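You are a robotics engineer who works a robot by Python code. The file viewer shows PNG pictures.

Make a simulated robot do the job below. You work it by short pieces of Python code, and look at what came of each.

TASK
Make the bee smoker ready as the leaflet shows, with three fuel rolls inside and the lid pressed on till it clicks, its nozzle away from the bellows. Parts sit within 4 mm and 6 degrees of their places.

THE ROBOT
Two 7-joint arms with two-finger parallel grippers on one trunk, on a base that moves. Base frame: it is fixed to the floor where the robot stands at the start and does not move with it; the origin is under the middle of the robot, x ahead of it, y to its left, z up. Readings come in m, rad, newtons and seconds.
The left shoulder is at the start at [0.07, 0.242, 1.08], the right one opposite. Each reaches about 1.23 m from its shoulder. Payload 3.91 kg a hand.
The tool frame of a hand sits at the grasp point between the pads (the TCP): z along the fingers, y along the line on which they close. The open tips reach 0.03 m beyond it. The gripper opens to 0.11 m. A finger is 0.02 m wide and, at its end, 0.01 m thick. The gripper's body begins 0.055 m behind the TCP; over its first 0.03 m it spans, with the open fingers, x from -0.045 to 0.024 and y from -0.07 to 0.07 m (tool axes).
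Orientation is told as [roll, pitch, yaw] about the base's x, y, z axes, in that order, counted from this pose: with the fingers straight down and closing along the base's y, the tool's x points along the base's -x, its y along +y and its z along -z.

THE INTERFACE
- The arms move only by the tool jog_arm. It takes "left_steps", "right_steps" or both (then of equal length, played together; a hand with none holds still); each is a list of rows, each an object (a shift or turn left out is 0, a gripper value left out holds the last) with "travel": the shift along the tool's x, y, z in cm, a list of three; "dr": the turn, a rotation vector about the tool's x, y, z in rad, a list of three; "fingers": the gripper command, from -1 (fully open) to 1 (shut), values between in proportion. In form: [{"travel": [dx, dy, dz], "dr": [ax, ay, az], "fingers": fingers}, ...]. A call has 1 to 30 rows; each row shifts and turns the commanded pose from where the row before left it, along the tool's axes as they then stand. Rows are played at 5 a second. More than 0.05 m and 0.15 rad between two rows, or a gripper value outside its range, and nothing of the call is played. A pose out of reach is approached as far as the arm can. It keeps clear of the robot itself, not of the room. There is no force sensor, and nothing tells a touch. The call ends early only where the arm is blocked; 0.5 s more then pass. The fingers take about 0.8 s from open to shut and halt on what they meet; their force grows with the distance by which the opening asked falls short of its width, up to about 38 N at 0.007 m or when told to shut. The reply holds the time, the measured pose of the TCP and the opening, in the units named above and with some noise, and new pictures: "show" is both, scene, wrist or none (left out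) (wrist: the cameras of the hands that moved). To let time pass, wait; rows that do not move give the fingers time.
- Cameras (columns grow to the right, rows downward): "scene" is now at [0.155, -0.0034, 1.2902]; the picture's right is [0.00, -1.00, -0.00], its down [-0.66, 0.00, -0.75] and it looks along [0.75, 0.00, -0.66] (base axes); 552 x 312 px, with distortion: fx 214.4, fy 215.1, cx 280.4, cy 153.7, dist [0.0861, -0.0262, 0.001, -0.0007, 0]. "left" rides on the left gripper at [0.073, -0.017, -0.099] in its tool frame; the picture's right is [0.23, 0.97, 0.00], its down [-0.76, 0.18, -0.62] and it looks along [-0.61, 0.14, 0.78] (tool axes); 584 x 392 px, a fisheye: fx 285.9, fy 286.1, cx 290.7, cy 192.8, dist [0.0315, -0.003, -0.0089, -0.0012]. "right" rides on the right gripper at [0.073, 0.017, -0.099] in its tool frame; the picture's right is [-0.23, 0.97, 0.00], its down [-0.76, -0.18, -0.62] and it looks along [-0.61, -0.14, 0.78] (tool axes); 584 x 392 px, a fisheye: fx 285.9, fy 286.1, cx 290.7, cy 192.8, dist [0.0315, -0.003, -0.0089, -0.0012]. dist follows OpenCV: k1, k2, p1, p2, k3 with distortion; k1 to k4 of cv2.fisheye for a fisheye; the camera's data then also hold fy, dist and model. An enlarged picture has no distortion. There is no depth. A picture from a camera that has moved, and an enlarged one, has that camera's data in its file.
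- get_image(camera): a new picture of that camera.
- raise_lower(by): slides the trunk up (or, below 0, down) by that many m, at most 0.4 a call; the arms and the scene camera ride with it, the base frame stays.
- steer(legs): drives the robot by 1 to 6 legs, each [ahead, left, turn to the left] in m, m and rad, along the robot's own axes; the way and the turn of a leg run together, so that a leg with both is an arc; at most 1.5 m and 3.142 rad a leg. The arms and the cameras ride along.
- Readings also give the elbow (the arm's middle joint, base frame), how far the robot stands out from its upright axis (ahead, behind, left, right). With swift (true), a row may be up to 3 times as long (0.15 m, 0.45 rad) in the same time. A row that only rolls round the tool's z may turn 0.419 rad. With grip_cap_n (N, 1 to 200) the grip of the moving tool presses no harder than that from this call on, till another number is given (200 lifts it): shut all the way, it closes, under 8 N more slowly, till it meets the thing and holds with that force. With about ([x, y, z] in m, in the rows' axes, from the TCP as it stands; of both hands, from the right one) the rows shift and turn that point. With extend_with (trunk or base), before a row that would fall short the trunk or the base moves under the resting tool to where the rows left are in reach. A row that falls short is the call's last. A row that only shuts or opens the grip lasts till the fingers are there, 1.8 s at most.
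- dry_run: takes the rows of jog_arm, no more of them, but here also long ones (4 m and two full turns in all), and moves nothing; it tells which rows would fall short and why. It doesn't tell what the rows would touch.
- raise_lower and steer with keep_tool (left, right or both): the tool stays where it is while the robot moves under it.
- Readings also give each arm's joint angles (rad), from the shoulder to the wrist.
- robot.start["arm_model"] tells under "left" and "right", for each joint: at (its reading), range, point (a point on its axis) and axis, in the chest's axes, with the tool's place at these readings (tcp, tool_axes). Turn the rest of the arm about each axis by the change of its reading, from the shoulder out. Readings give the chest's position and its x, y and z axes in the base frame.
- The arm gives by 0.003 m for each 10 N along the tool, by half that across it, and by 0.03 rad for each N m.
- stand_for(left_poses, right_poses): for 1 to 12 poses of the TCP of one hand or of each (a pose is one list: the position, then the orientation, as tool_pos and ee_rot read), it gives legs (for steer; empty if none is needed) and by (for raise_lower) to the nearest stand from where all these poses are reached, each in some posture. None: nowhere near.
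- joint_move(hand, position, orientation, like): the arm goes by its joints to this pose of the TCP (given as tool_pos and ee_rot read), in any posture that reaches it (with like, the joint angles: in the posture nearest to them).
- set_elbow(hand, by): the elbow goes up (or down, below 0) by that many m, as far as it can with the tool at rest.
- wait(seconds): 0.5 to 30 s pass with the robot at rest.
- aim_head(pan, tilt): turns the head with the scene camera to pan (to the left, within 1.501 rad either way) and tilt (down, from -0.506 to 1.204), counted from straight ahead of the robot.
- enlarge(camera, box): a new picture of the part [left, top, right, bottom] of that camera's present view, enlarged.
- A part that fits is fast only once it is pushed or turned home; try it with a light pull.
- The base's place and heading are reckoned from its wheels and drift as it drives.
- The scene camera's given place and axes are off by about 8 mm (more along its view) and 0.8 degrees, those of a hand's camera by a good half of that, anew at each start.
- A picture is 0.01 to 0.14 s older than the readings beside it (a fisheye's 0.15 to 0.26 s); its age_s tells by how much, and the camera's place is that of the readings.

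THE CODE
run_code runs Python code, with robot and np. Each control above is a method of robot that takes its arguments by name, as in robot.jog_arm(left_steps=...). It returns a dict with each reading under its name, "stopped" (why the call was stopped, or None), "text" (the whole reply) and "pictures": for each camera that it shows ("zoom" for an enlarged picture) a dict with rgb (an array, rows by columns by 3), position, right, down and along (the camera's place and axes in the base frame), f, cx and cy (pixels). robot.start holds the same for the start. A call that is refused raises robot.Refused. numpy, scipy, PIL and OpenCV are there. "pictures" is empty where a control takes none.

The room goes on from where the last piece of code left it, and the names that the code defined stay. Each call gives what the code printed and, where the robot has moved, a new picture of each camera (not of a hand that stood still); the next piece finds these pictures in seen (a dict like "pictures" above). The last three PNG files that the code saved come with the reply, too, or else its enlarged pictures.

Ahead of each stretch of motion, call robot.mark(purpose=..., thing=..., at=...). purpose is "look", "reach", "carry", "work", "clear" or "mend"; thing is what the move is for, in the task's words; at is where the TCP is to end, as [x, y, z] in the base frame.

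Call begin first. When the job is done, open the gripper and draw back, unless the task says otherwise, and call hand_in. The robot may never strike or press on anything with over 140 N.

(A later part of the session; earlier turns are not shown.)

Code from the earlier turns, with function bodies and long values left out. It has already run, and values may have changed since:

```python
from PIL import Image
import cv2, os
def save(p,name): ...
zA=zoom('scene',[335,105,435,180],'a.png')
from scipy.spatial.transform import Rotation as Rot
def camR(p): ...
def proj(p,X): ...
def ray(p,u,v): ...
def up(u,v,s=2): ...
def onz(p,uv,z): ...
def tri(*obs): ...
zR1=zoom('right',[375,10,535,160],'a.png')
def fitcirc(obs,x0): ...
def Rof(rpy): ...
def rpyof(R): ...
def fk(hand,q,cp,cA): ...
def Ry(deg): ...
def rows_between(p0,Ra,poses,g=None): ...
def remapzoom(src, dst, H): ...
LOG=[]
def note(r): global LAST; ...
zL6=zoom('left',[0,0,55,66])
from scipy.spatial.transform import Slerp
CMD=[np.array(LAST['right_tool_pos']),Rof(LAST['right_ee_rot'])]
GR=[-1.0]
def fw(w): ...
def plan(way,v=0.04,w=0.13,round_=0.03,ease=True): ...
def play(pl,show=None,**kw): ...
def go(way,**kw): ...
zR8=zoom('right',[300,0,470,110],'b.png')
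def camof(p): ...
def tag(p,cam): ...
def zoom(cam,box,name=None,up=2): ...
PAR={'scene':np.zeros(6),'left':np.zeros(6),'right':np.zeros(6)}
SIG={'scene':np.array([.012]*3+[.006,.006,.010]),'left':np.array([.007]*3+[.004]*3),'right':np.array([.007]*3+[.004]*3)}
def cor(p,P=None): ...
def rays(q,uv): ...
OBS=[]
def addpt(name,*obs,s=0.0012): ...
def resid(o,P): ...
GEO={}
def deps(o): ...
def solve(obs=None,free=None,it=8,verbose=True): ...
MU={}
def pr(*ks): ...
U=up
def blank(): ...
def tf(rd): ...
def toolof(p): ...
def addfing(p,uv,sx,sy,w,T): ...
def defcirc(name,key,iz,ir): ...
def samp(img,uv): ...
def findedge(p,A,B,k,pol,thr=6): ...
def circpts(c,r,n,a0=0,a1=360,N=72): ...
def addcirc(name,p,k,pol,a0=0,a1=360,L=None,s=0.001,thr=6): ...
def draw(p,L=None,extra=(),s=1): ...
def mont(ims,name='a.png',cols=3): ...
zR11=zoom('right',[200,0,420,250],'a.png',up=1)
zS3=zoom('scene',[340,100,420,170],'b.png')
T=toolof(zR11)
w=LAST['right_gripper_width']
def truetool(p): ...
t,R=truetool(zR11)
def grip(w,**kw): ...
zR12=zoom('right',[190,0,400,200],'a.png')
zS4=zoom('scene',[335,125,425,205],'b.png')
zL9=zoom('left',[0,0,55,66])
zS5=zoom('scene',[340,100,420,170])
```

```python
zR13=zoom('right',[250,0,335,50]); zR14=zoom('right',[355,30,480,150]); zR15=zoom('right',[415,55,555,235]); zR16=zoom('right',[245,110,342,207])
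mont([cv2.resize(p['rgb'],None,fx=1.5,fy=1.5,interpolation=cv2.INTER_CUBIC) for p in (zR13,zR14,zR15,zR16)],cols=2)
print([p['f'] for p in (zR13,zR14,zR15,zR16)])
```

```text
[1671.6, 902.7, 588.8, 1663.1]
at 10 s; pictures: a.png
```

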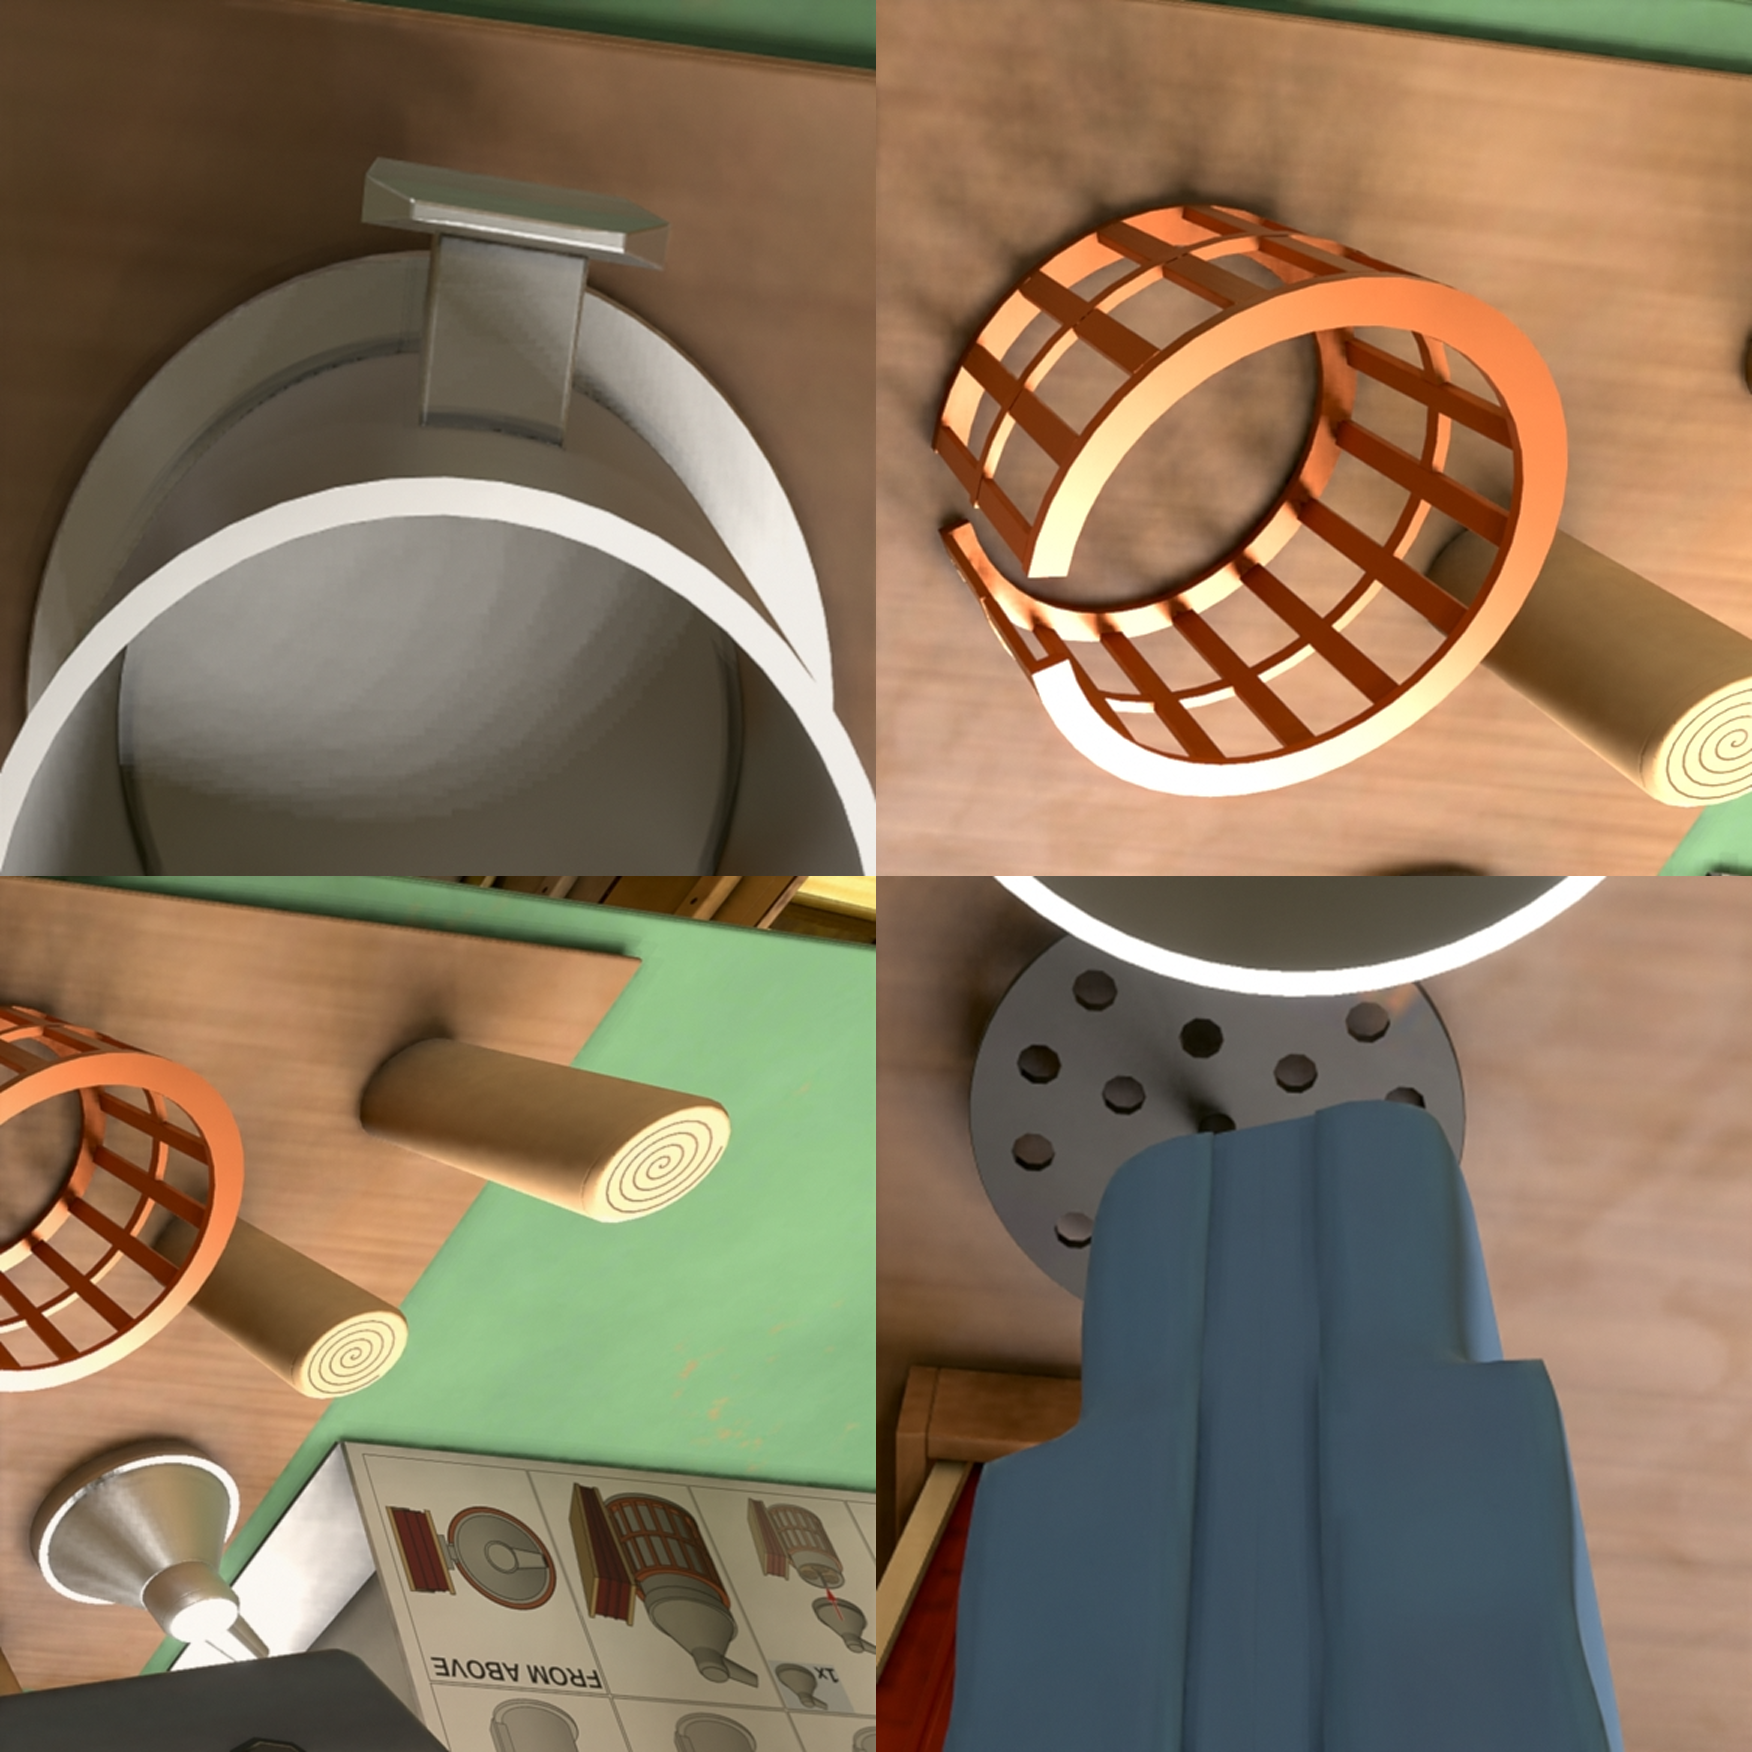

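```python
V=lambda u,v:up(u,v,1.5)
MU['fing']=np.array([0.0097,0.0,0.03]); SIG['fing']=np.array([.001,.0005,.0007])
addpt('roll1',(zR15,V(662,1162-876))); addpt('roll2',(zR15,V(353,1355-876)),(zR14,V(1735-876,741)))
addpt('knob',(zR15,V(204,1620-876)),s=0.002); addpt('cNL',(zR15,V(642,961-876)))
addpt('gNi',(zR14,V(1066-876,576))); addpt('gNo',(zR14,V(1028-876,577))); addpt('gFi',(zR14,V(1068-876,659))); addpt('gFo',(zR14,V(1032-876,674)))
addpt('railL',(zR13,V(367,174)),(zR1,U(553,371)),(zA,U(629,380)),(zS4,U(534,476)))
addpt('railR',(zR13,V(669,224)),(zR1,U(692,396)),(zA,U(526,358)),(zS4,U(454,457)))
addpt('railLb',(zR13,V(378,157)),(zR1,U(360,367)),(zA,U(553,549)),(zS4,U(485,594)))
addpt('railRb',(zR13,V(629,198)),(zA,U(459,527)),(zS4,U(408,576)))
addpt('neckL',(zR13,V(419,424)),(zR1,U(531,493)))
addpt('neckR',(zR13,V(565,446)),(zR1,U(602,498)))
PAR['grate2']=PAR['grate'].copy(); defcirc('grate2O','grate2',2,3)
for k in (5,3):
    for p in (zR12,zS4): addcirc('canO',p,k,-1); addcirc('canI',p,k,1)
    addcirc('cageO',zR14,k,0); addcirc('cageI',zR14,k,0); addcirc('cageO',zS4,k,-1); addcirc('cageI',zS4,k,1)
    addcirc('grate2O',zR12,k,0); addcirc('grate2O',zL9,k,0)
    solve(it=4,verbose=k==3)
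pr('scene','left','right','fing','can','cage','grate','grate2','rodtop','railL','railR','railLb','railRb','neckL','neckR','cNL','cNR','cFR','roll1','roll2','roll3')
for k in PAR:
    if k.startswith(('right_','scene_','left_')): print(k,(PAR[k]*1e3).round(1))
blank()
```

```text
big pt roll2 left_0.8251_0.1045_1.2574_0.1424 2.6
 big circ cageI left_0.8257_0.1060_1.4064_0.1428 2.2
 big circ cageI right_0.6694_-0.3996_1.1624_-0.1406 2.0
 big gpt f11 right_fixed 3.9
 big gpt f12 right_fixed 4.1
 big gpt f13 right_fixed 5.7
scene [-0.019  -0.0029 -0.012  -0.     -0.      0.0023] +- [1.9 2.2 1.7 1.9 1.6 1.6]
left [-0.0049  0.0044  0.0036 -0.0029  0.0045  0.0112] +- [2.9 2.6 2.3 1.4 1.7 1.7]
right [-0.0042  0.002  -0.0046 -0.0009 -0.0002  0.0015] +- [1.7 1.6 1.5 0.3 0.5 0.9]
fing [0.0098 0.0009 0.0298] +- [0.1 0.2 0.7]
can [ 0.683  -0.3201  0.9403  0.0498  0.0466] +- [0.5 0.3 0.9 0.1 0.1]
cage [ 0.752  -0.1645  0.9003  0.0597  0.0505] +- [0.6 0.5 1.  0.1 0.1]
grate [ 0.8131 -0.3663  0.8119  0.0445] +- [0.7 0.4 1.1 0.1]
grate2 [ 0.8117 -0.3643  0.8098  0.045 ] +- [1.1 0.6 2.1 0.2]
rodtop [ 0.8132 -0.3665  0.9598] +- [0.7 0.3 1.1]
railL [ 0.6124 -0.3109  0.8927] +- [0.6 0.5 1.2]
railR [ 0.6235 -0.281   0.8924] +- [0.6 0.5 1.2]
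railLb [ 0.6123 -0.3114  0.8125] +- [0.7 0.6 1.4]
railRb [ 0.6232 -0.2809  0.8116] +- [0.8 0.7 1.6]
neckL [ 0.6344 -0.3103  0.8934] +- [0.6 0.5 1.4]
neckR [ 0.6393 -0.2953  0.8941] +- [0.6 0.6 1.4]
cNL [0.7363 0.1    0.7897] +- [1.1 1.5 1.7]
cNR [ 0.5771 -0.3704  0.7913] +- [0.8 0.7 1.9]
cFR [ 0.9913 -0.5091  0.7906] +- [3.2 1.  3.4]
roll1 [0.7652 0.0232 0.9087] +- [0.9 1.  1.2]
roll2 [ 0.8181 -0.0553  0.9085] +- [0.9 0.8 1.2]
roll3 [ 1.0726 -0.1506  0.9082] +- [1.6 1.2 1.7]
right_0.5672_-0.4891_1.1790_-0.1419 [-0.   0.9  0.2  0.2  0.1 -0.6]
right_0.6694_-0.3996_1.1624_-0.1406 [-0.  -0.3 -0.3 -0.6  0.3  0.6]
left_0.8257_0.1060_1.4064_0.1428 [ 0.  -0.4 -0.5 -0.2  0.1 -0. ]
scene_0.1550_-0.0034_1.2902_0.0033 [ 0.5  0.2 -0.1  0.1 -0.1 -0. ]
scene_0.1562_-0.0040_1.4387_0.0034 [-0.4  0.2 -0.2 -0.   0.  -0. ]
left_0.8251_0.1045_1.2574_0.1424 [-0.2  0.6  0.5  0.2 -0.   0.1]
right_fixed [-0. -0.  0. -0.  0. -0.]
scene_0.1577_-0.0030_1.4386_0.0030 [ 0.  -0.8 -0.1 -0.1 -0.   0.1]
right_0.7375_-0.3512_1.0582_-0.1410 [-0.1  1.3  0.3  0.8 -0.2 -0.2]
scene_0.1584_-0.0026_1.4385_0.0028 [-0.1  0.2  0.1  0.   0.  -0. ]
right_0.6069_-0.3023_1.2202_-0.1415 [ 0.2 -1.5 -0.4 -0.1 -0.4  0.3]
scene_0.1578_-0.0027_1.4422_0.0027 [-0.2  0.1  0.2  0.   0.  -0. ]
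left_0.8262_0.1060_1.4063_0.1428 [ 0.   0.   0.1  0.  -0.  -0. ]
at 10 s; pictures: a.png
```

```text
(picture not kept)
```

```python
OBS[:]=[o for o in OBS if o[1] not in('f11','f12','f13')]
def plan(way,v=0.04,w=0.13,round_=0.03,ease=True):
    P=[CMD[0]]+[np.array(a[0],float) for a in way]; Rs=[CMD[1]]+[a[1] for a in way]; F=[GR[0]]
    for a in way: F.append(F[-1] if len(a)<3 or a[2] is None else fw(a[2]))
    L=[max(np.linalg.norm(P[i+1]-P[i])/v,Rot.from_matrix(Rs[i].T@Rs[i+1]).magnitude()/w,1e-3) for i in range(len(way))]
    s=np.r_[0,np.cumsum(L)]; sl=Slerp(s,Rot.from_matrix(Rs)); P=np.array(P)
    lin=lambda t:np.array([np.interp(t,s,P[:,k]) for k in range(3)])
    T=s[-1]; n=max(1,int(np.ceil(T+(1.25 if ease and T>1 else 0))))
    sp=np.ones(n)
    if ease and n>2: sp[0]=0.4; sp[-1]=0.35 
    ts=np.cumsum(sp)/sp.sum()*T; out=[]
    for t in ts:
        t=min(t,T); h=min(round_/v,t,T-t)
        p=np.mean([lin(t+h*k) for k in np.linspace(-1,1,9)],0)
        out.append((p,sl(t).as_matrix(),F[min(int(np.searchsorted(s,t-1e-9)),len(F)-1)]))
    return out
def play(pl,show=None,**kw):
    rows=rows_between(CMD[0],CMD[1],[(p,R) for p,R,f in pl]); f0=GR[0]
    for r_,(p,R,f) in zip(rows,pl):
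        if f!=f0: r_['fingers']=f; f0=f
    if show: kw['show']=show
    r=note(robot.jog_arm(right_steps=rows,**kw))
    CMD[0],CMD[1]=pl[-1][0].copy(),pl[-1][1].copy(); GR[0]=pl[-1][2]
    print(' rows',len(rows),'err mm',((np.array(r['right_tool_pos'])-CMD[0])*1e3).round(1),'deg',np.degrees(Rot.from_matrix(Rof(r['right_ee_rot'])@CMD[1].T).as_rotvec()).round(2))
    if r['stopped']: print(r['text'])
    return r
def grip(w,hold=2,**kw):
    f=fw(w); r=note(robot.jog_arm(right_steps=[{'fingers':f}]+[{'travel':[0,0,0]}]*hold,**kw)); GR[0]=f; return r
robot.mark(purpose='mend',thing='grate',at=[0.8125,-0.365,0.951])
r=go([([0.8125,-0.3648,1.02],Ry(0),0.035),([0.8125,-0.3648,0.951],Ry(0))],v=0.04,round_=0.02)
zR17=zoom('right',[200,0,420,250]); zS6=zoom('scene',[340,100,420,170]); print(toolof(zR17)[0],np.degrees(rpyof(toolof(zR17)[1])))
t,R=toolof(zR17)
mont([draw(zR17,extra=[[t],[t+R@[0,0,.03]],[t+R@[0,0,.01]-R@[0,0,.02]]]),draw(zS6,extra=[[t],[t+R@[0,0,.03]]],s=2)])
```

```text
t 12.1 stopped None | R [0.8133, -0.3641, 0.9504] [-0.06  0.    0.  ] w 0.0349 q [1.272, 0.953, -1.309, 1.696, -1.747, 1.6, -2.424] elb [0.4007, -0.6636, 1.1399]
 rows 8 err mm [ 0.8  0.7 -0.6] deg [-0.06  0.    0.  ]
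[ 0.813  -0.3628  0.9528] [-0.0675  0.0337  0.0625]
at 12 s; pictures: scene, right
```

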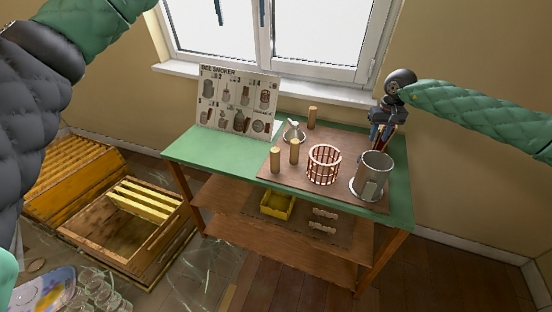

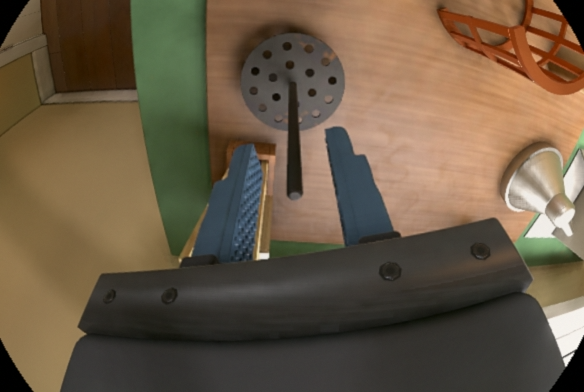

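```python
robot.mark(purpose='mend',thing='grate',at=list(CMD[0]))
r=grip(0,hold=2)
zR18=zoom('right',[200,0,420,250]); zS7=zoom('scene',[340,100,420,170])
t,R=toolof(zR18); print(t)
mont([draw(zR18,extra=[[t],[t+R@[0,0,.03]]]),draw(zS7,extra=[[t],[t+R@[0,0,.03]]],s=2)],'m1.png')
```

```text
t 13.2 stopped None | R [0.8131, -0.3643, 0.9524] [0.06 0.   0.  ] w 0.0063 q [1.271, 0.953, -1.309, 1.695, -1.747, 1.6, -2.426] elb [0.4, -0.6634, 1.1413]
[ 0.8127 -0.3638  0.9519]
at 13 s; pictures: scene, right
```

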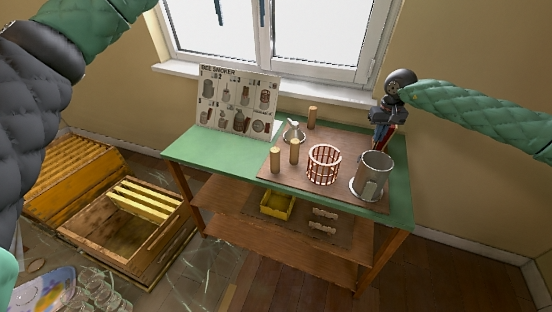

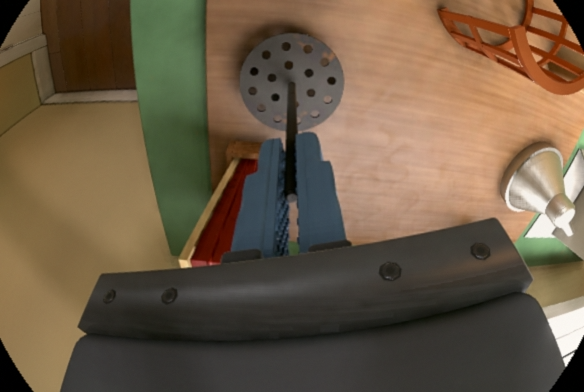

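```python
zR19=zoom('right',[235,115,345,235]); zS8=zoom('scene',[358,115,404,165])
mont([draw(zR19,extra=[[t],[t+R@[0,0,.03]]],s=1.5),draw(zS8,extra=[[t],[t+R@[0,0,.03]]],s=1.5)],'m1.png')
print(LAST['text'])
```

```text
time_s: 13.2
left_tool_pos: [0.8999, 0.123, 1.3082]
left_ee_rot: [0.003, 0.003, 0.001]
left_gripper_width: 0.1099
left_joint angles: [1.662, 0.45, -1.164, 1.319, 1.532, -2.018, 0.874]
left_elbow: [0.5684, 0.447, 1.2924]
right_tool_pos: [0.8131, -0.3643, 0.9524]
right_ee_rot: [0.001, 0.0, 0.0]
right_gripper_width: 0.0063
right_joint angles: [1.271, 0.953, -1.309, 1.695, -1.747, 1.6, -2.426]
right_elbow: [0.4, -0.6634, 1.1413]
right joints allow a turn about the tool's z of: [5.411, -0.524]
trunk travel left (down, up): [-0.675, 0.265]
robot x, y, heading: [0.0013, -0.0039, 0.003]
stands out: [0.967, 0.27, 0.543, 0.756]
chest position: [0.0141, -0.002, 1.2303]
chest axes: [[0.9999, 0.0, -0.0111], [0.0, 1.0, 0.002], [0.0111, -0.002, 0.9999]]
head pan, tilt: [0.002, 0.709]
at 13 s; pictures: m1.png
```

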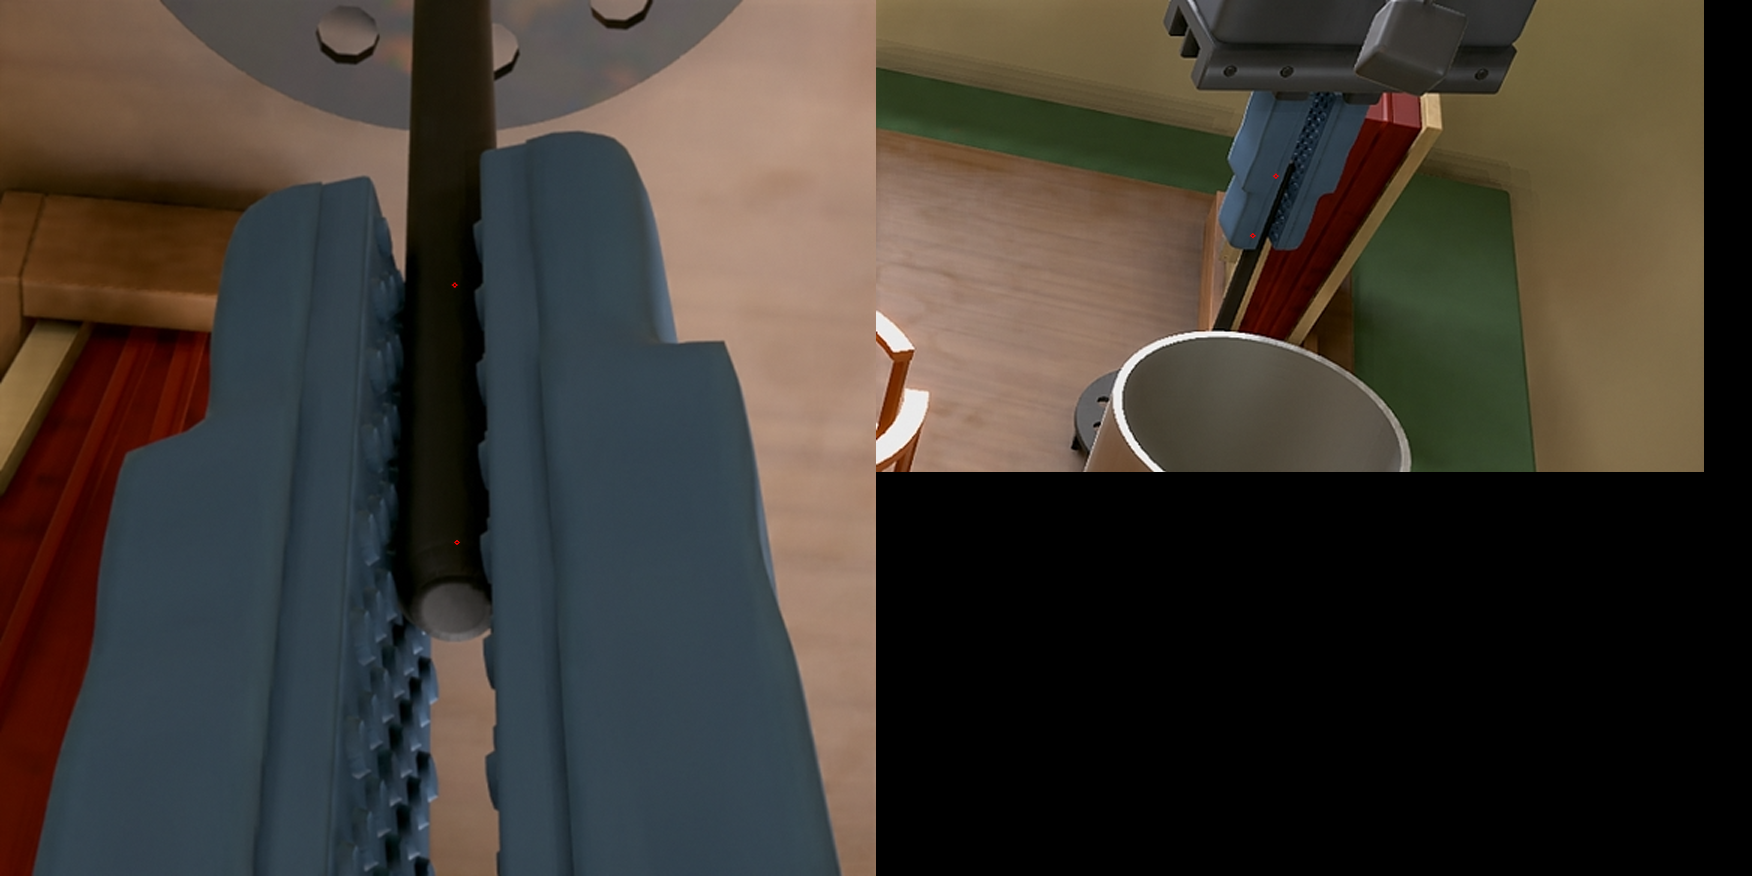

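```python
robot.mark(purpose='carry',thing='grate',at=[0.683,-0.320,0.958])
r=go([(CMD[0]+[0,0,0.04],Ry(0))],v=0.015)
zR20=zoom('right',[200,0,420,250]); zS9=zoom('scene',[340,100,420,170])
t,R=toolof(zR20); print(t, zS9['position'],zS9['along'],zS8['position'],zS8['along'])
mont([draw(zR20,extra=[[t],[t+R@[0,0,.03]]]),draw(zS9,extra=[[t],[t+R@[0,0,.03]],circpts(*GEO['canO'](PAR,0))],s=1.5)],'m1.png')
```

```text
t 14.4 stopped None | R [0.811, -0.3632, 0.9918] [0.06 0.   0.  ] w 0.0063 q [1.328, 0.962, -1.309, 1.71, -1.707, 1.642, -2.417] elb [0.4005, -0.6649, 1.156]
 rows 4 err mm [-1.5  1.6  0.8] deg [0.06 0.   0.  ]
[ 0.812  -0.3657  0.9915] [ 0.1584 -0.0026  1.4393] [ 0.7518  0.0027 -0.6593] [ 0.1585 -0.0026  1.4412] [ 0.7518  0.0027 -0.6594]
at 14 s; pictures: scene, right, m1.png
```

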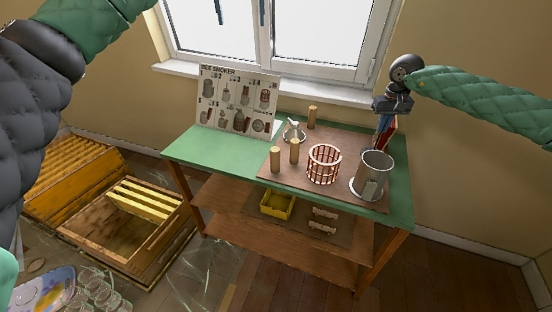

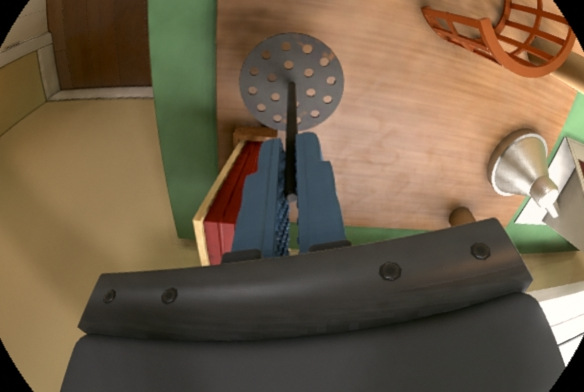

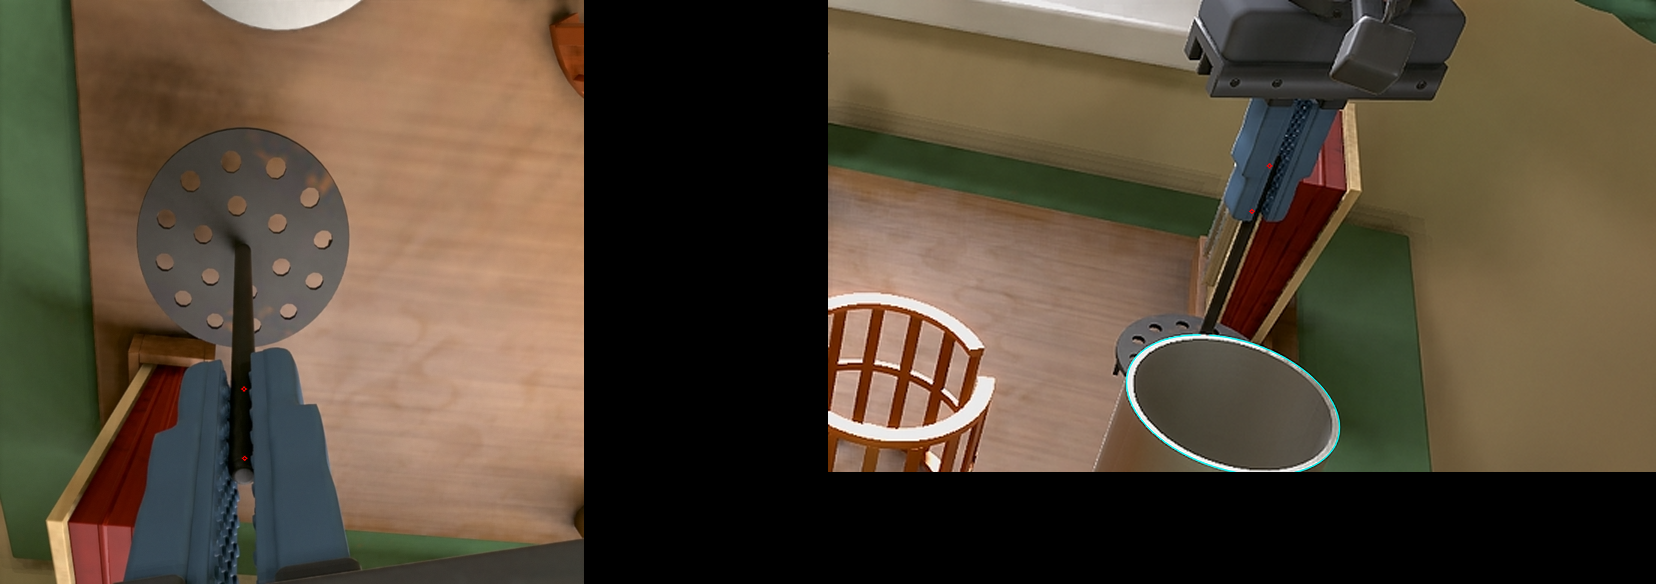

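```python
r=go([([0.8125,-0.3648,1.12],Ry(0)),([0.683,-0.3202,1.12],Ry(0)),([0.683,-0.3202,1.108],Ry(0))],round_=0.015)
zR21=zoom('right',[210,0,380,160]); zS10=zoom('scene',[335,125,425,205])
t,R=toolof(zR21); print(t)
mont([draw(zR21),draw(zS10,s=2)],'m1.png')
```

```text
t 16.7 stopped None | R [0.6834, -0.3176, 1.108] [0.06 0.06 0.  ] w 0.0063 q [1.408, 1.058, -1.222, 2.039, -1.557, 1.785, -2.173] elb [0.3641, -0.6991, 1.1975]
 rows 9 err mm [ 0.4  2.6 -0. ] deg [ 0.06  0.06 -0.  ]
[ 0.6834 -0.318   1.1096]
at 17 s; pictures: scene, right
```

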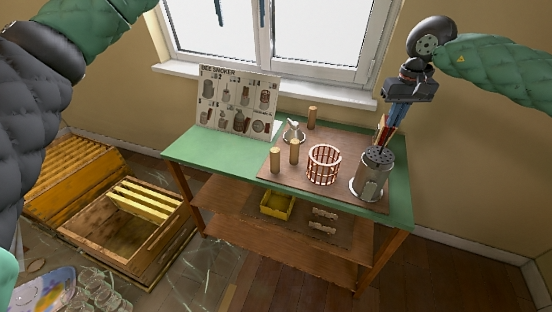

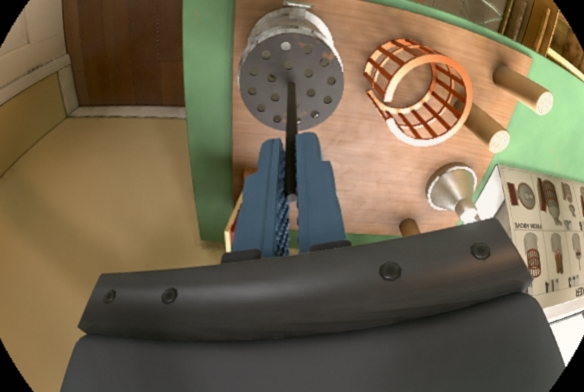

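```python
def mont(ims,name='m1.png',cols=3):
    rows=[ims[i:i+cols] for i in range(0,len(ims),cols)]; W=max(sum(i.shape[1] for i in r) for r in rows); H=sum(max(i.shape[0] for i in r) for r in rows)
    M=np.zeros((H,W,3),np.uint8); y=0
    for r in rows:
        x=0
        for i in r: M[y:y+i.shape[0],x:x+i.shape[1]]=i; x+=i.shape[1]
        y+=max(i.shape[0] for i in r)
    assert max(W,H)<=2000,(W,H)
    Image.fromarray(M).save(name)
VSH=np.array([.0012]*3+[.0009]*3)
def setv(*ps):
    for p in ps:
        if p['cam']!='scene': SIG[p['view']]=VSH
for k in list(PAR):
    if k.startswith(('right_0','left_0')): SIG[k]=VSH
setv(zR21)
PAR['gh']=np.array([t[0],t[1],t[2]-0.140,0.0445]); defcirc('ghO','gh',2,3)
L=[]
for k in (6,3):
    addcirc('ghO',zR21,k,0,L=L); addcirc('ghO',zS10,k,0,L=L)
    addcirc('canO',zS10,3,-1,a0=110,a1=290,L=L); addcirc('canI',zS10,3,1,a0=110,a1=290,L=L); addcirc('cageO',zS10,3,-1,L=L); addcirc('cageI',zS10,3,1,L=L)
    addcirc('canO',zR21,k,-1,a0=120,a1=240,L=L)
    solve(L,free=lambda k:k in('gh',zR21['view'],zS10['view']),it=5)
pr('gh',zR21['view'],zS10['view']); print(PAR['gh'][:3]-PAR['can'][:3])
mont([draw(zR21,L),draw(zS10,L,s=2)])
```

```text
big circ ghO right_0.6095_-0.3011_1.2075_-0.1400 2.3
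gh [ 0.6819 -0.3186  0.9685  0.0447] +- [0.3 0.2 0.5 0.2]
right_0.6095_-0.3011_1.2075_-0.1400 [-0.     -0.0004 -0.0002 -0.0008  0.      0.0004] +- [1.1 1.1 1.2 0.3 0.5 0.6]
scene_0.1579_-0.0028_1.4420_0.0027 [-0.0004  0.0003 -0.0003  0.      0.     -0.    ] +- [0.5 0.5 0.9 0.4 0.4 0.4]
[-0.0011  0.0016  0.0282]
at 17 s; pictures: m1.png
```

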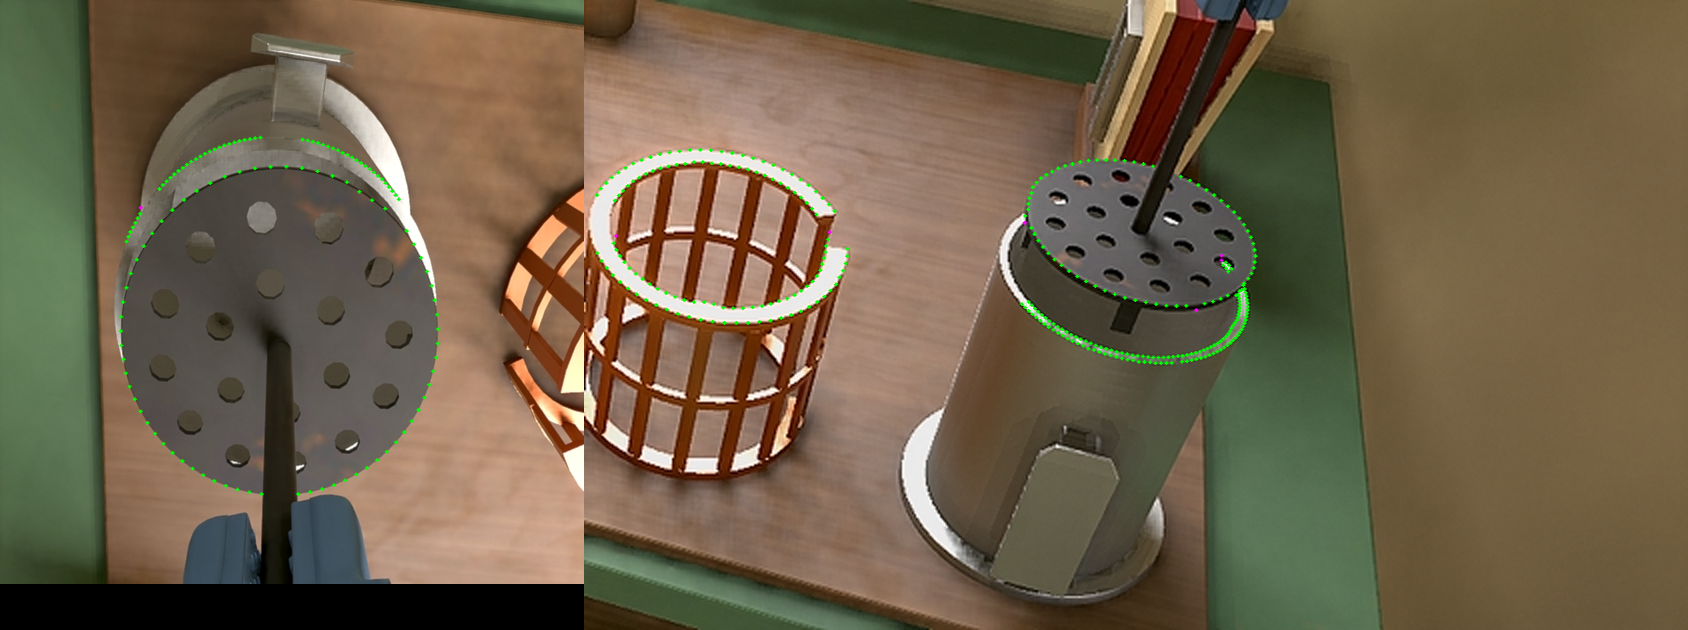

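```python
def oncyl(p,uv,c,r,far=True):
    q=cor(p); d=ray(q,*uv); o=q['position']; a=d[:2]@d[:2]; b=2*(o[:2]-c[:2])@d[:2]; cc=(o[:2]-c[:2])@(o[:2]-c[:2])-r*r
    return o+d*(-b+(1 if far else -1)*np.sqrt(b*b-4*a*cc))/(2*a)
print(oncyl(zR12,U(565,572),PAR['can'],0.047),oncyl(zR8,U(612,200),PAR['can'],0.047),oncyl(zR8,U(450,512),PAR['can'],0.047))
print('foot top',oncyl(zS4,U(343,478),PAR['can'],0.0495,False) , oncyl(zS4,U(370,530),PAR['can'],0.0495,False),oncyl(zR8,U(118,280),PAR['can'],0.0495,False))
p=CMD[0]+[0.001,-0.0016,0]
r=go([(p+[0,0,-0.002],Ry(0)),(p+[0,0,-0.045],Ry(0))],v=0.012,round_=0.002)
zS11=zoom('scene',[335,125,425,205]); zR22=zoom('right',[200,0,390,180])
mont([draw(zR22,[],extra=[circpts(*GEO['canO'](PAR,0))]),draw(zS11,[],s=2)])
```

```text
[ 0.729  -0.3299  0.7951] [ 0.683  -0.2731  0.7967] [ 0.7275 -0.3048  0.7996]
foot top [ 0.6881 -0.2709  0.7998] [ 0.6586 -0.2771  0.7979] [ 0.6735 -0.3687  0.7994]
t 18.2 stopped None | R [0.6867, -0.3207, 1.0636] [0.06 0.06 0.  ] w 0.0063 q [1.354, 1.065, -1.244, 2.04, -1.611, 1.735, -2.189] elb [0.3592, -0.7002, 1.1786]
 rows 6 err mm [2.7 1.1 0.6] deg [ 0.06  0.06 -0.  ]
at 18 s; pictures: scene, right, m1.png
```

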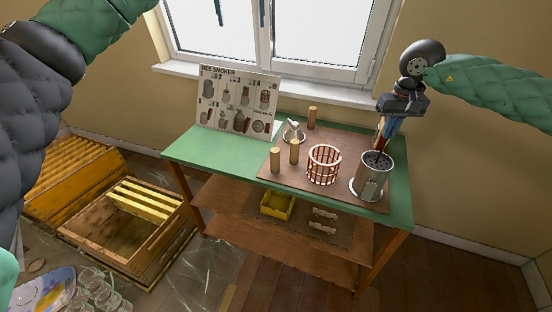

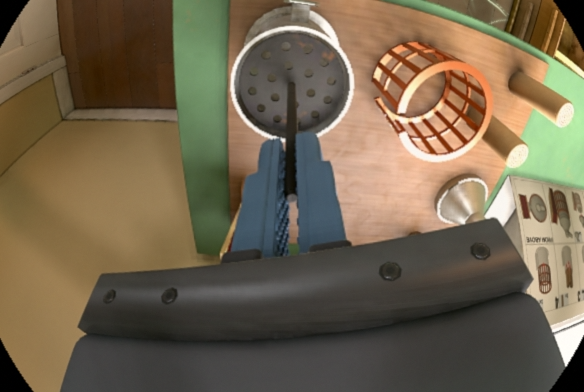

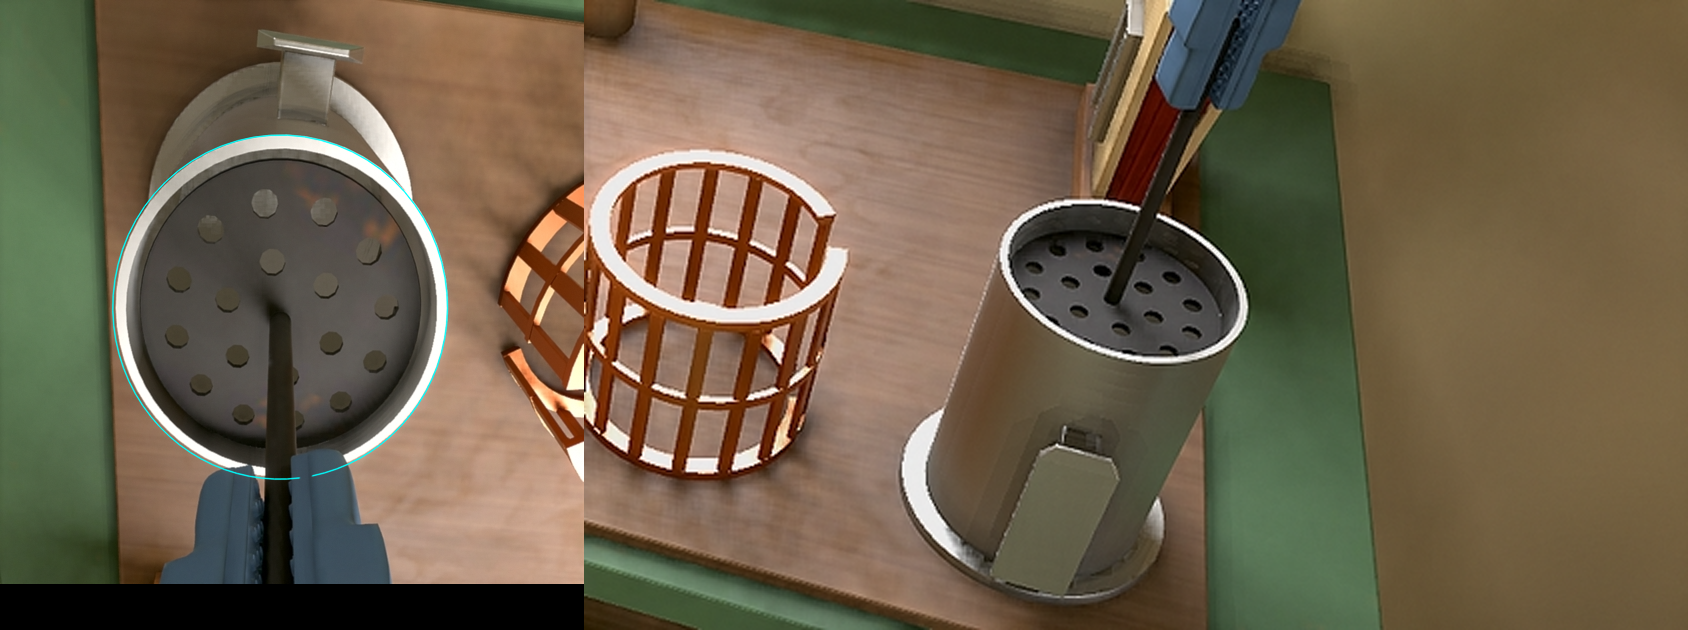

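```python
p=CMD[0].copy(); p[0]-=0.0008
r=go([([p[0],p[1],0.967],Ry(0))],v=0.03)
r=go([([p[0],p[1],0.9565],Ry(0))],v=0.008,ease=False)
robot.mark(purpose='clear',thing='grate',at=[p[0],p[1],1.01])
grip(0.03,hold=0)
zR23=zoom('right',[190,0,400,240]); zS12=zoom('scene',[335,125,425,205])
mont([draw(zR23,[],extra=[circpts(*GEO['canO'](PAR,0))]),draw(zS12,[],s=2,extra=[circpts(*GEO['canO'](PAR,0))])])
```

```text
t 19.6 stopped None | R [0.6846, -0.3212, 0.9683] [-0.06  0.    0.  ] w 0.0063 q [1.25, 1.072, -1.312, 2.033, -1.726, 1.611, -2.204] elb [0.3514, -0.7007, 1.1501]
 rows 5 err mm [1.4 0.6 1.3] deg [-0.06  0.    0.  ]
t 20.5 stopped None | R [0.6838, -0.3223, 0.9579] [0.06 0.   0.  ] w 0.0063 q [1.237, 1.072, -1.318, 2.033, -1.738, 1.599, -2.204] elb [0.3483, -0.7019, 1.1438]
 rows 2 err mm [ 0.6 -0.5  1.4] deg [0.06 0.   0.  ]
t 21.2 stopped None | R [0.6834, -0.3198, 0.9564] [0.06 0.06 0.  ] w 0.0301 q [1.237, 1.072, -1.318, 2.032, -1.738, 1.597, -2.204] elb [0.3483, -0.7019, 1.1438]
at 21 s; pictures: scene, right, m1.png
```

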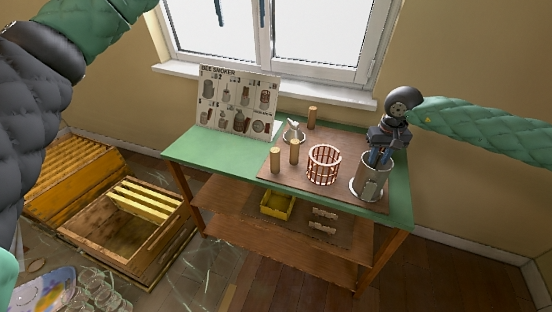

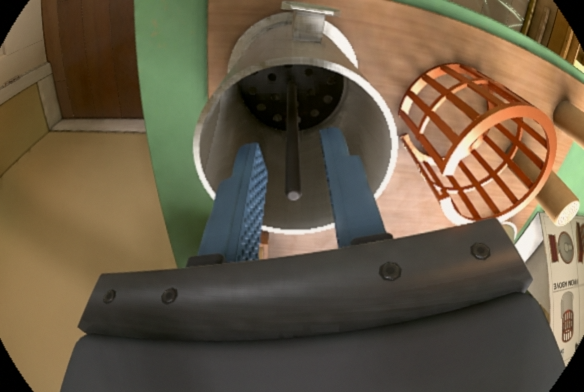

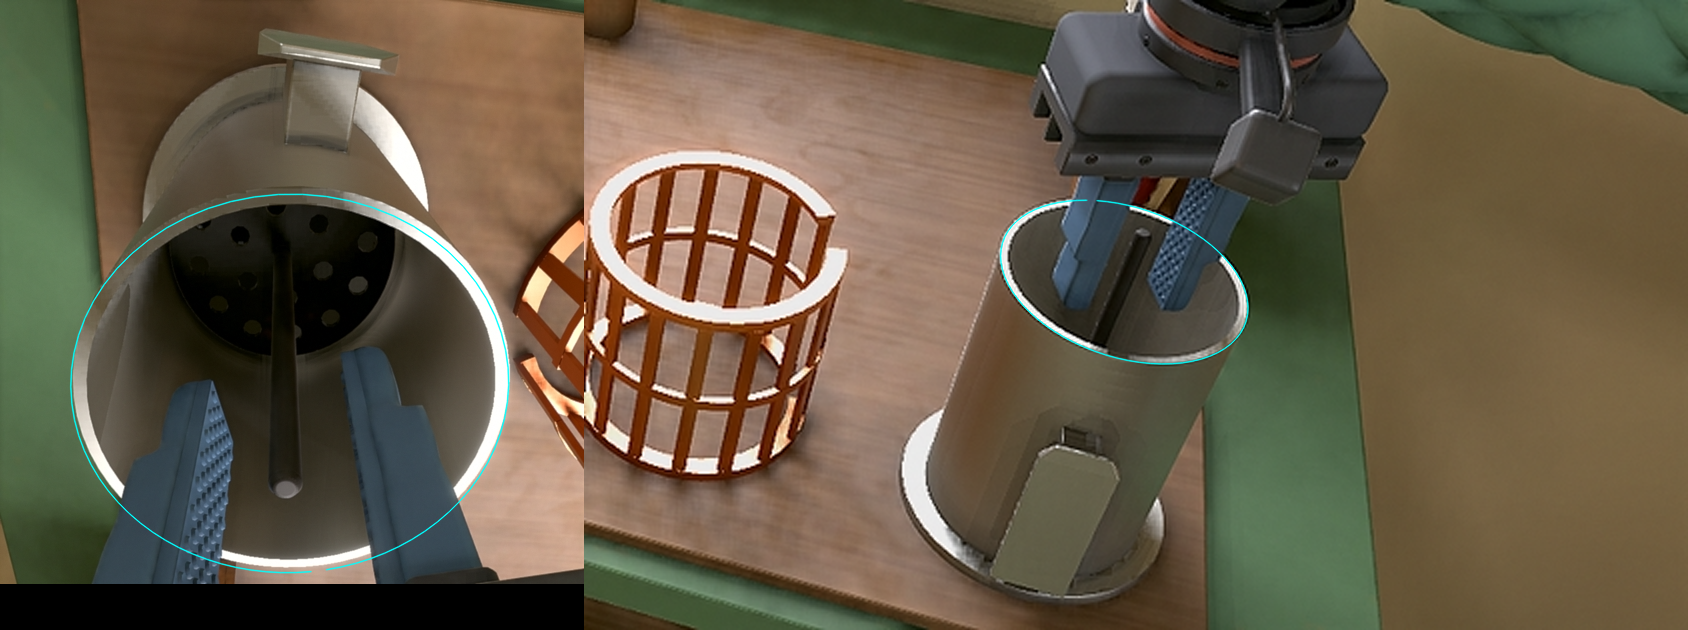

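```python
setv(zR23)
for k in (9,3):
    addcirc('canO',zR23,k,0); addcirc('canI',zR23,k,1); addcirc('canO',zS12,3,-1); addcirc('canI',zS12,3,1)
    solve(it=2,verbose=False)
addpt('rod2',(zR23,(286,488)),(zS12,U(1143-584,233))); solve(it=3); pr('rod2','can','roll1','roll2','roll3','right','scene',zR23['view'])
def tipw(w,R,off): return np.array(w)-R@np.array(off)
R=Ry(-55); g2=tipw(PAR['roll2'],R,[0.003,0,0.014]); print(g2)
robot.mark(purpose='reach',thing='fuel roll',at=list(g2))
r=go([(CMD[0]+[0,0,0.06],Ry(0)),(g2+[0,0,0.06],R,0.06),(g2,R)],round_=0.025)
zR24=zoom('right',[190,0,400,240]); zS13=zoom('scene',[262,120,332,180])
t,Rt=toolof(zR24)
mont([draw(zR24,[],extra=[[PAR['roll2']],[t+Rt@[0.003,0,0.014]]]),draw(zS13,[],s=2,extra=[[PAR['roll2']],[t+Rt@[0,0,0.03]]])])
```

```text
big pt roll1 left_0.8251_0.1045_1.2574_0.1424 2.2
 big pt roll2 left_0.8251_0.1045_1.2574_0.1424 2.4
 big circ cageI left_0.8257_0.1060_1.4064_0.1428 2.2
 big circ cageI right_0.6694_-0.3996_1.1624_-0.1406 2.0
rod2 [ 0.6827 -0.3212  0.9651] +- [1.9 0.6 2.5]
can [ 0.683  -0.3201  0.9396  0.0498  0.0467] +- [0.6 0.4 1.  0.1 0.1]
roll1 [0.7648 0.024  0.9078] +- [1.1 1.1 1.3]
roll2 [ 0.8178 -0.0546  0.9077] +- [1.  1.  1.2]
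roll3 [ 1.0731 -0.1498  0.9072] +- [1.8 1.3 1.8]
right [-0.0034  0.0027 -0.0059 -0.001  -0.      0.0018] +- [1.6 1.9 1.6 0.3 0.5 0.9]
scene [-0.0196 -0.0039 -0.0131  0.0002  0.0004  0.0013] +- [1.9 2.4 1.8 2.  1.6 1.8]
right_0.6094_-0.3046_1.0558_-0.1396 [-0.0001  0.      0.0001 -0.0002  0.0011 -0.0002] +- [1.1 1.2 1.2 0.4 0.4 0.5]
[ 0.8196 -0.0571  0.9217]
t 24.7 stopped None | R [0.8179, -0.0565, 0.926] [ -0.29  -0.29 -55.  ] w 0.0599 q [1.272, 0.517, -1.354, 1.632, -1.836, 1.649, -1.105] elb [0.5407, -0.4787, 1.0946]
 rows 12 err mm [-1.7  0.6  4.3] deg [-0.4   0.07 -0.  ]
at 25 s; pictures: scene, right, m1.png
```

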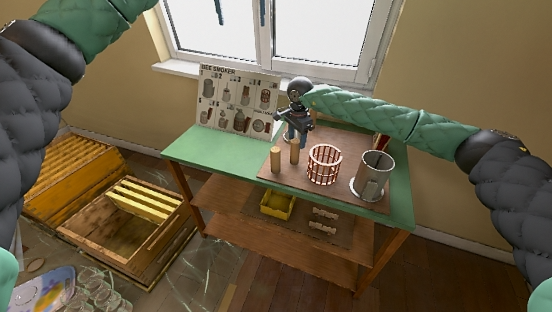

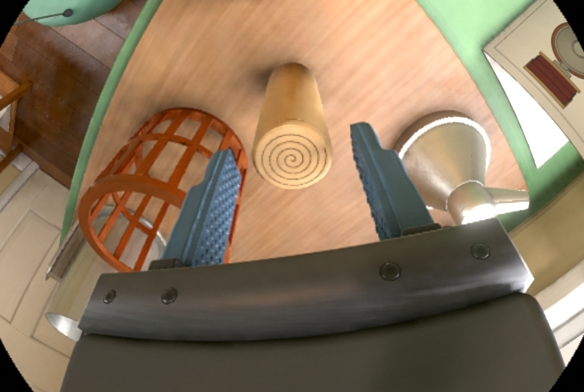

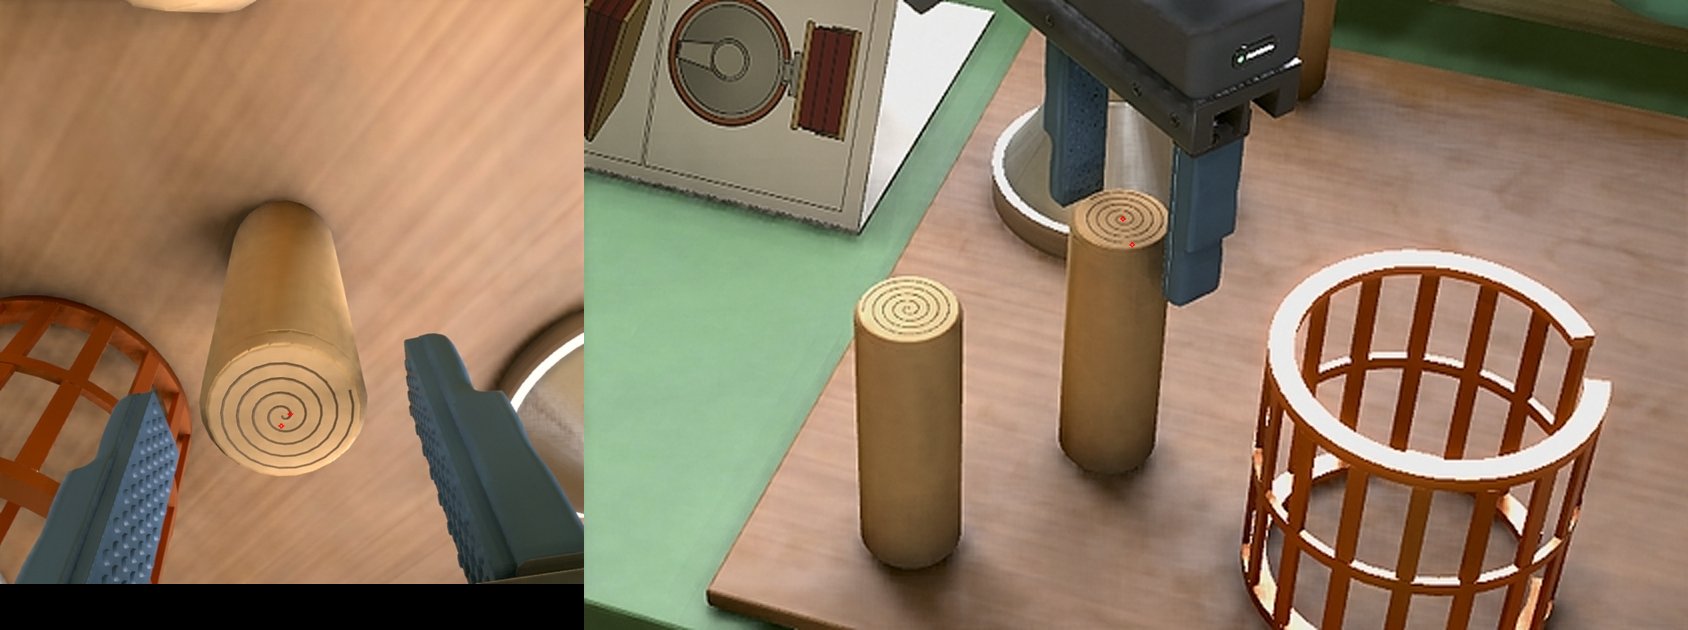

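```python
zR25=zoom('right',[390,100,540,240]); setv(zR24); print(t,np.degrees(rpyof(Rt)))
addpt('roll2',(zR24,(285,413)),(zS13,U(1122-584,218))); addpt('roll1',(zS13,U(908-584,308)))
r=go([(CMD[0]+[0,0,-0.003],R)],ease=False)
grip(0,hold=2)
G2=tf(LAST)
robot.mark(purpose='carry',thing='fuel roll',at=[0.6906,-0.2993,0.95])
r=go([(CMD[0]+[0,0,0.03],R)],v=0.015,ease=False)
zR26=zoom('right',[190,0,400,240]); zS14=zoom('scene',[262,120,332,180])
t,Rt=toolof(zR26)
mont([draw(zR26,[],extra=[[t+Rt@[0.003,0,0.014]],[t+Rt@[0.003,0,0.014+.118]]]),draw(zS14,[],s=2,extra=[[t+Rt@[0,0,0.03]]])])
```

```text
[ 0.818  -0.0586  0.9252] [ -0.2841  -0.1685 -54.9338]
t 25.2 stopped None | R [0.819, -0.0572, 0.9206] [ -0.23  -0.11 -54.89] w 0.0599 q [1.271, 0.517, -1.356, 1.63, -1.838, 1.646, -1.107] elb [0.541, -0.4783, 1.0944]
 rows 1 err mm [-0.6 -0.1  1.9] deg [-0.23  0.12  0.11]
t 26.4 stopped None | R [0.8194, -0.0571, 0.9203] [  0.    -0.11 -54.89] w 0.0375 q [1.269, 0.518, -1.356, 1.632, -1.841, 1.641, -1.107] elb [0.5375, -0.4786, 1.0921]
t 27.5 stopped None | R [0.8201, -0.0577, 0.9494] [  0.    -0.11 -54.89] w 0.0375 q [1.295, 0.52, -1.34, 1.642, -1.815, 1.669, -1.1] elb [0.5416, -0.4789, 1.1053]
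 rows 3 err mm [ 0.5 -0.6  0.7] deg [-0.09 -0.07  0.11]
at 28 s; pictures: scene, right, m1.png
```

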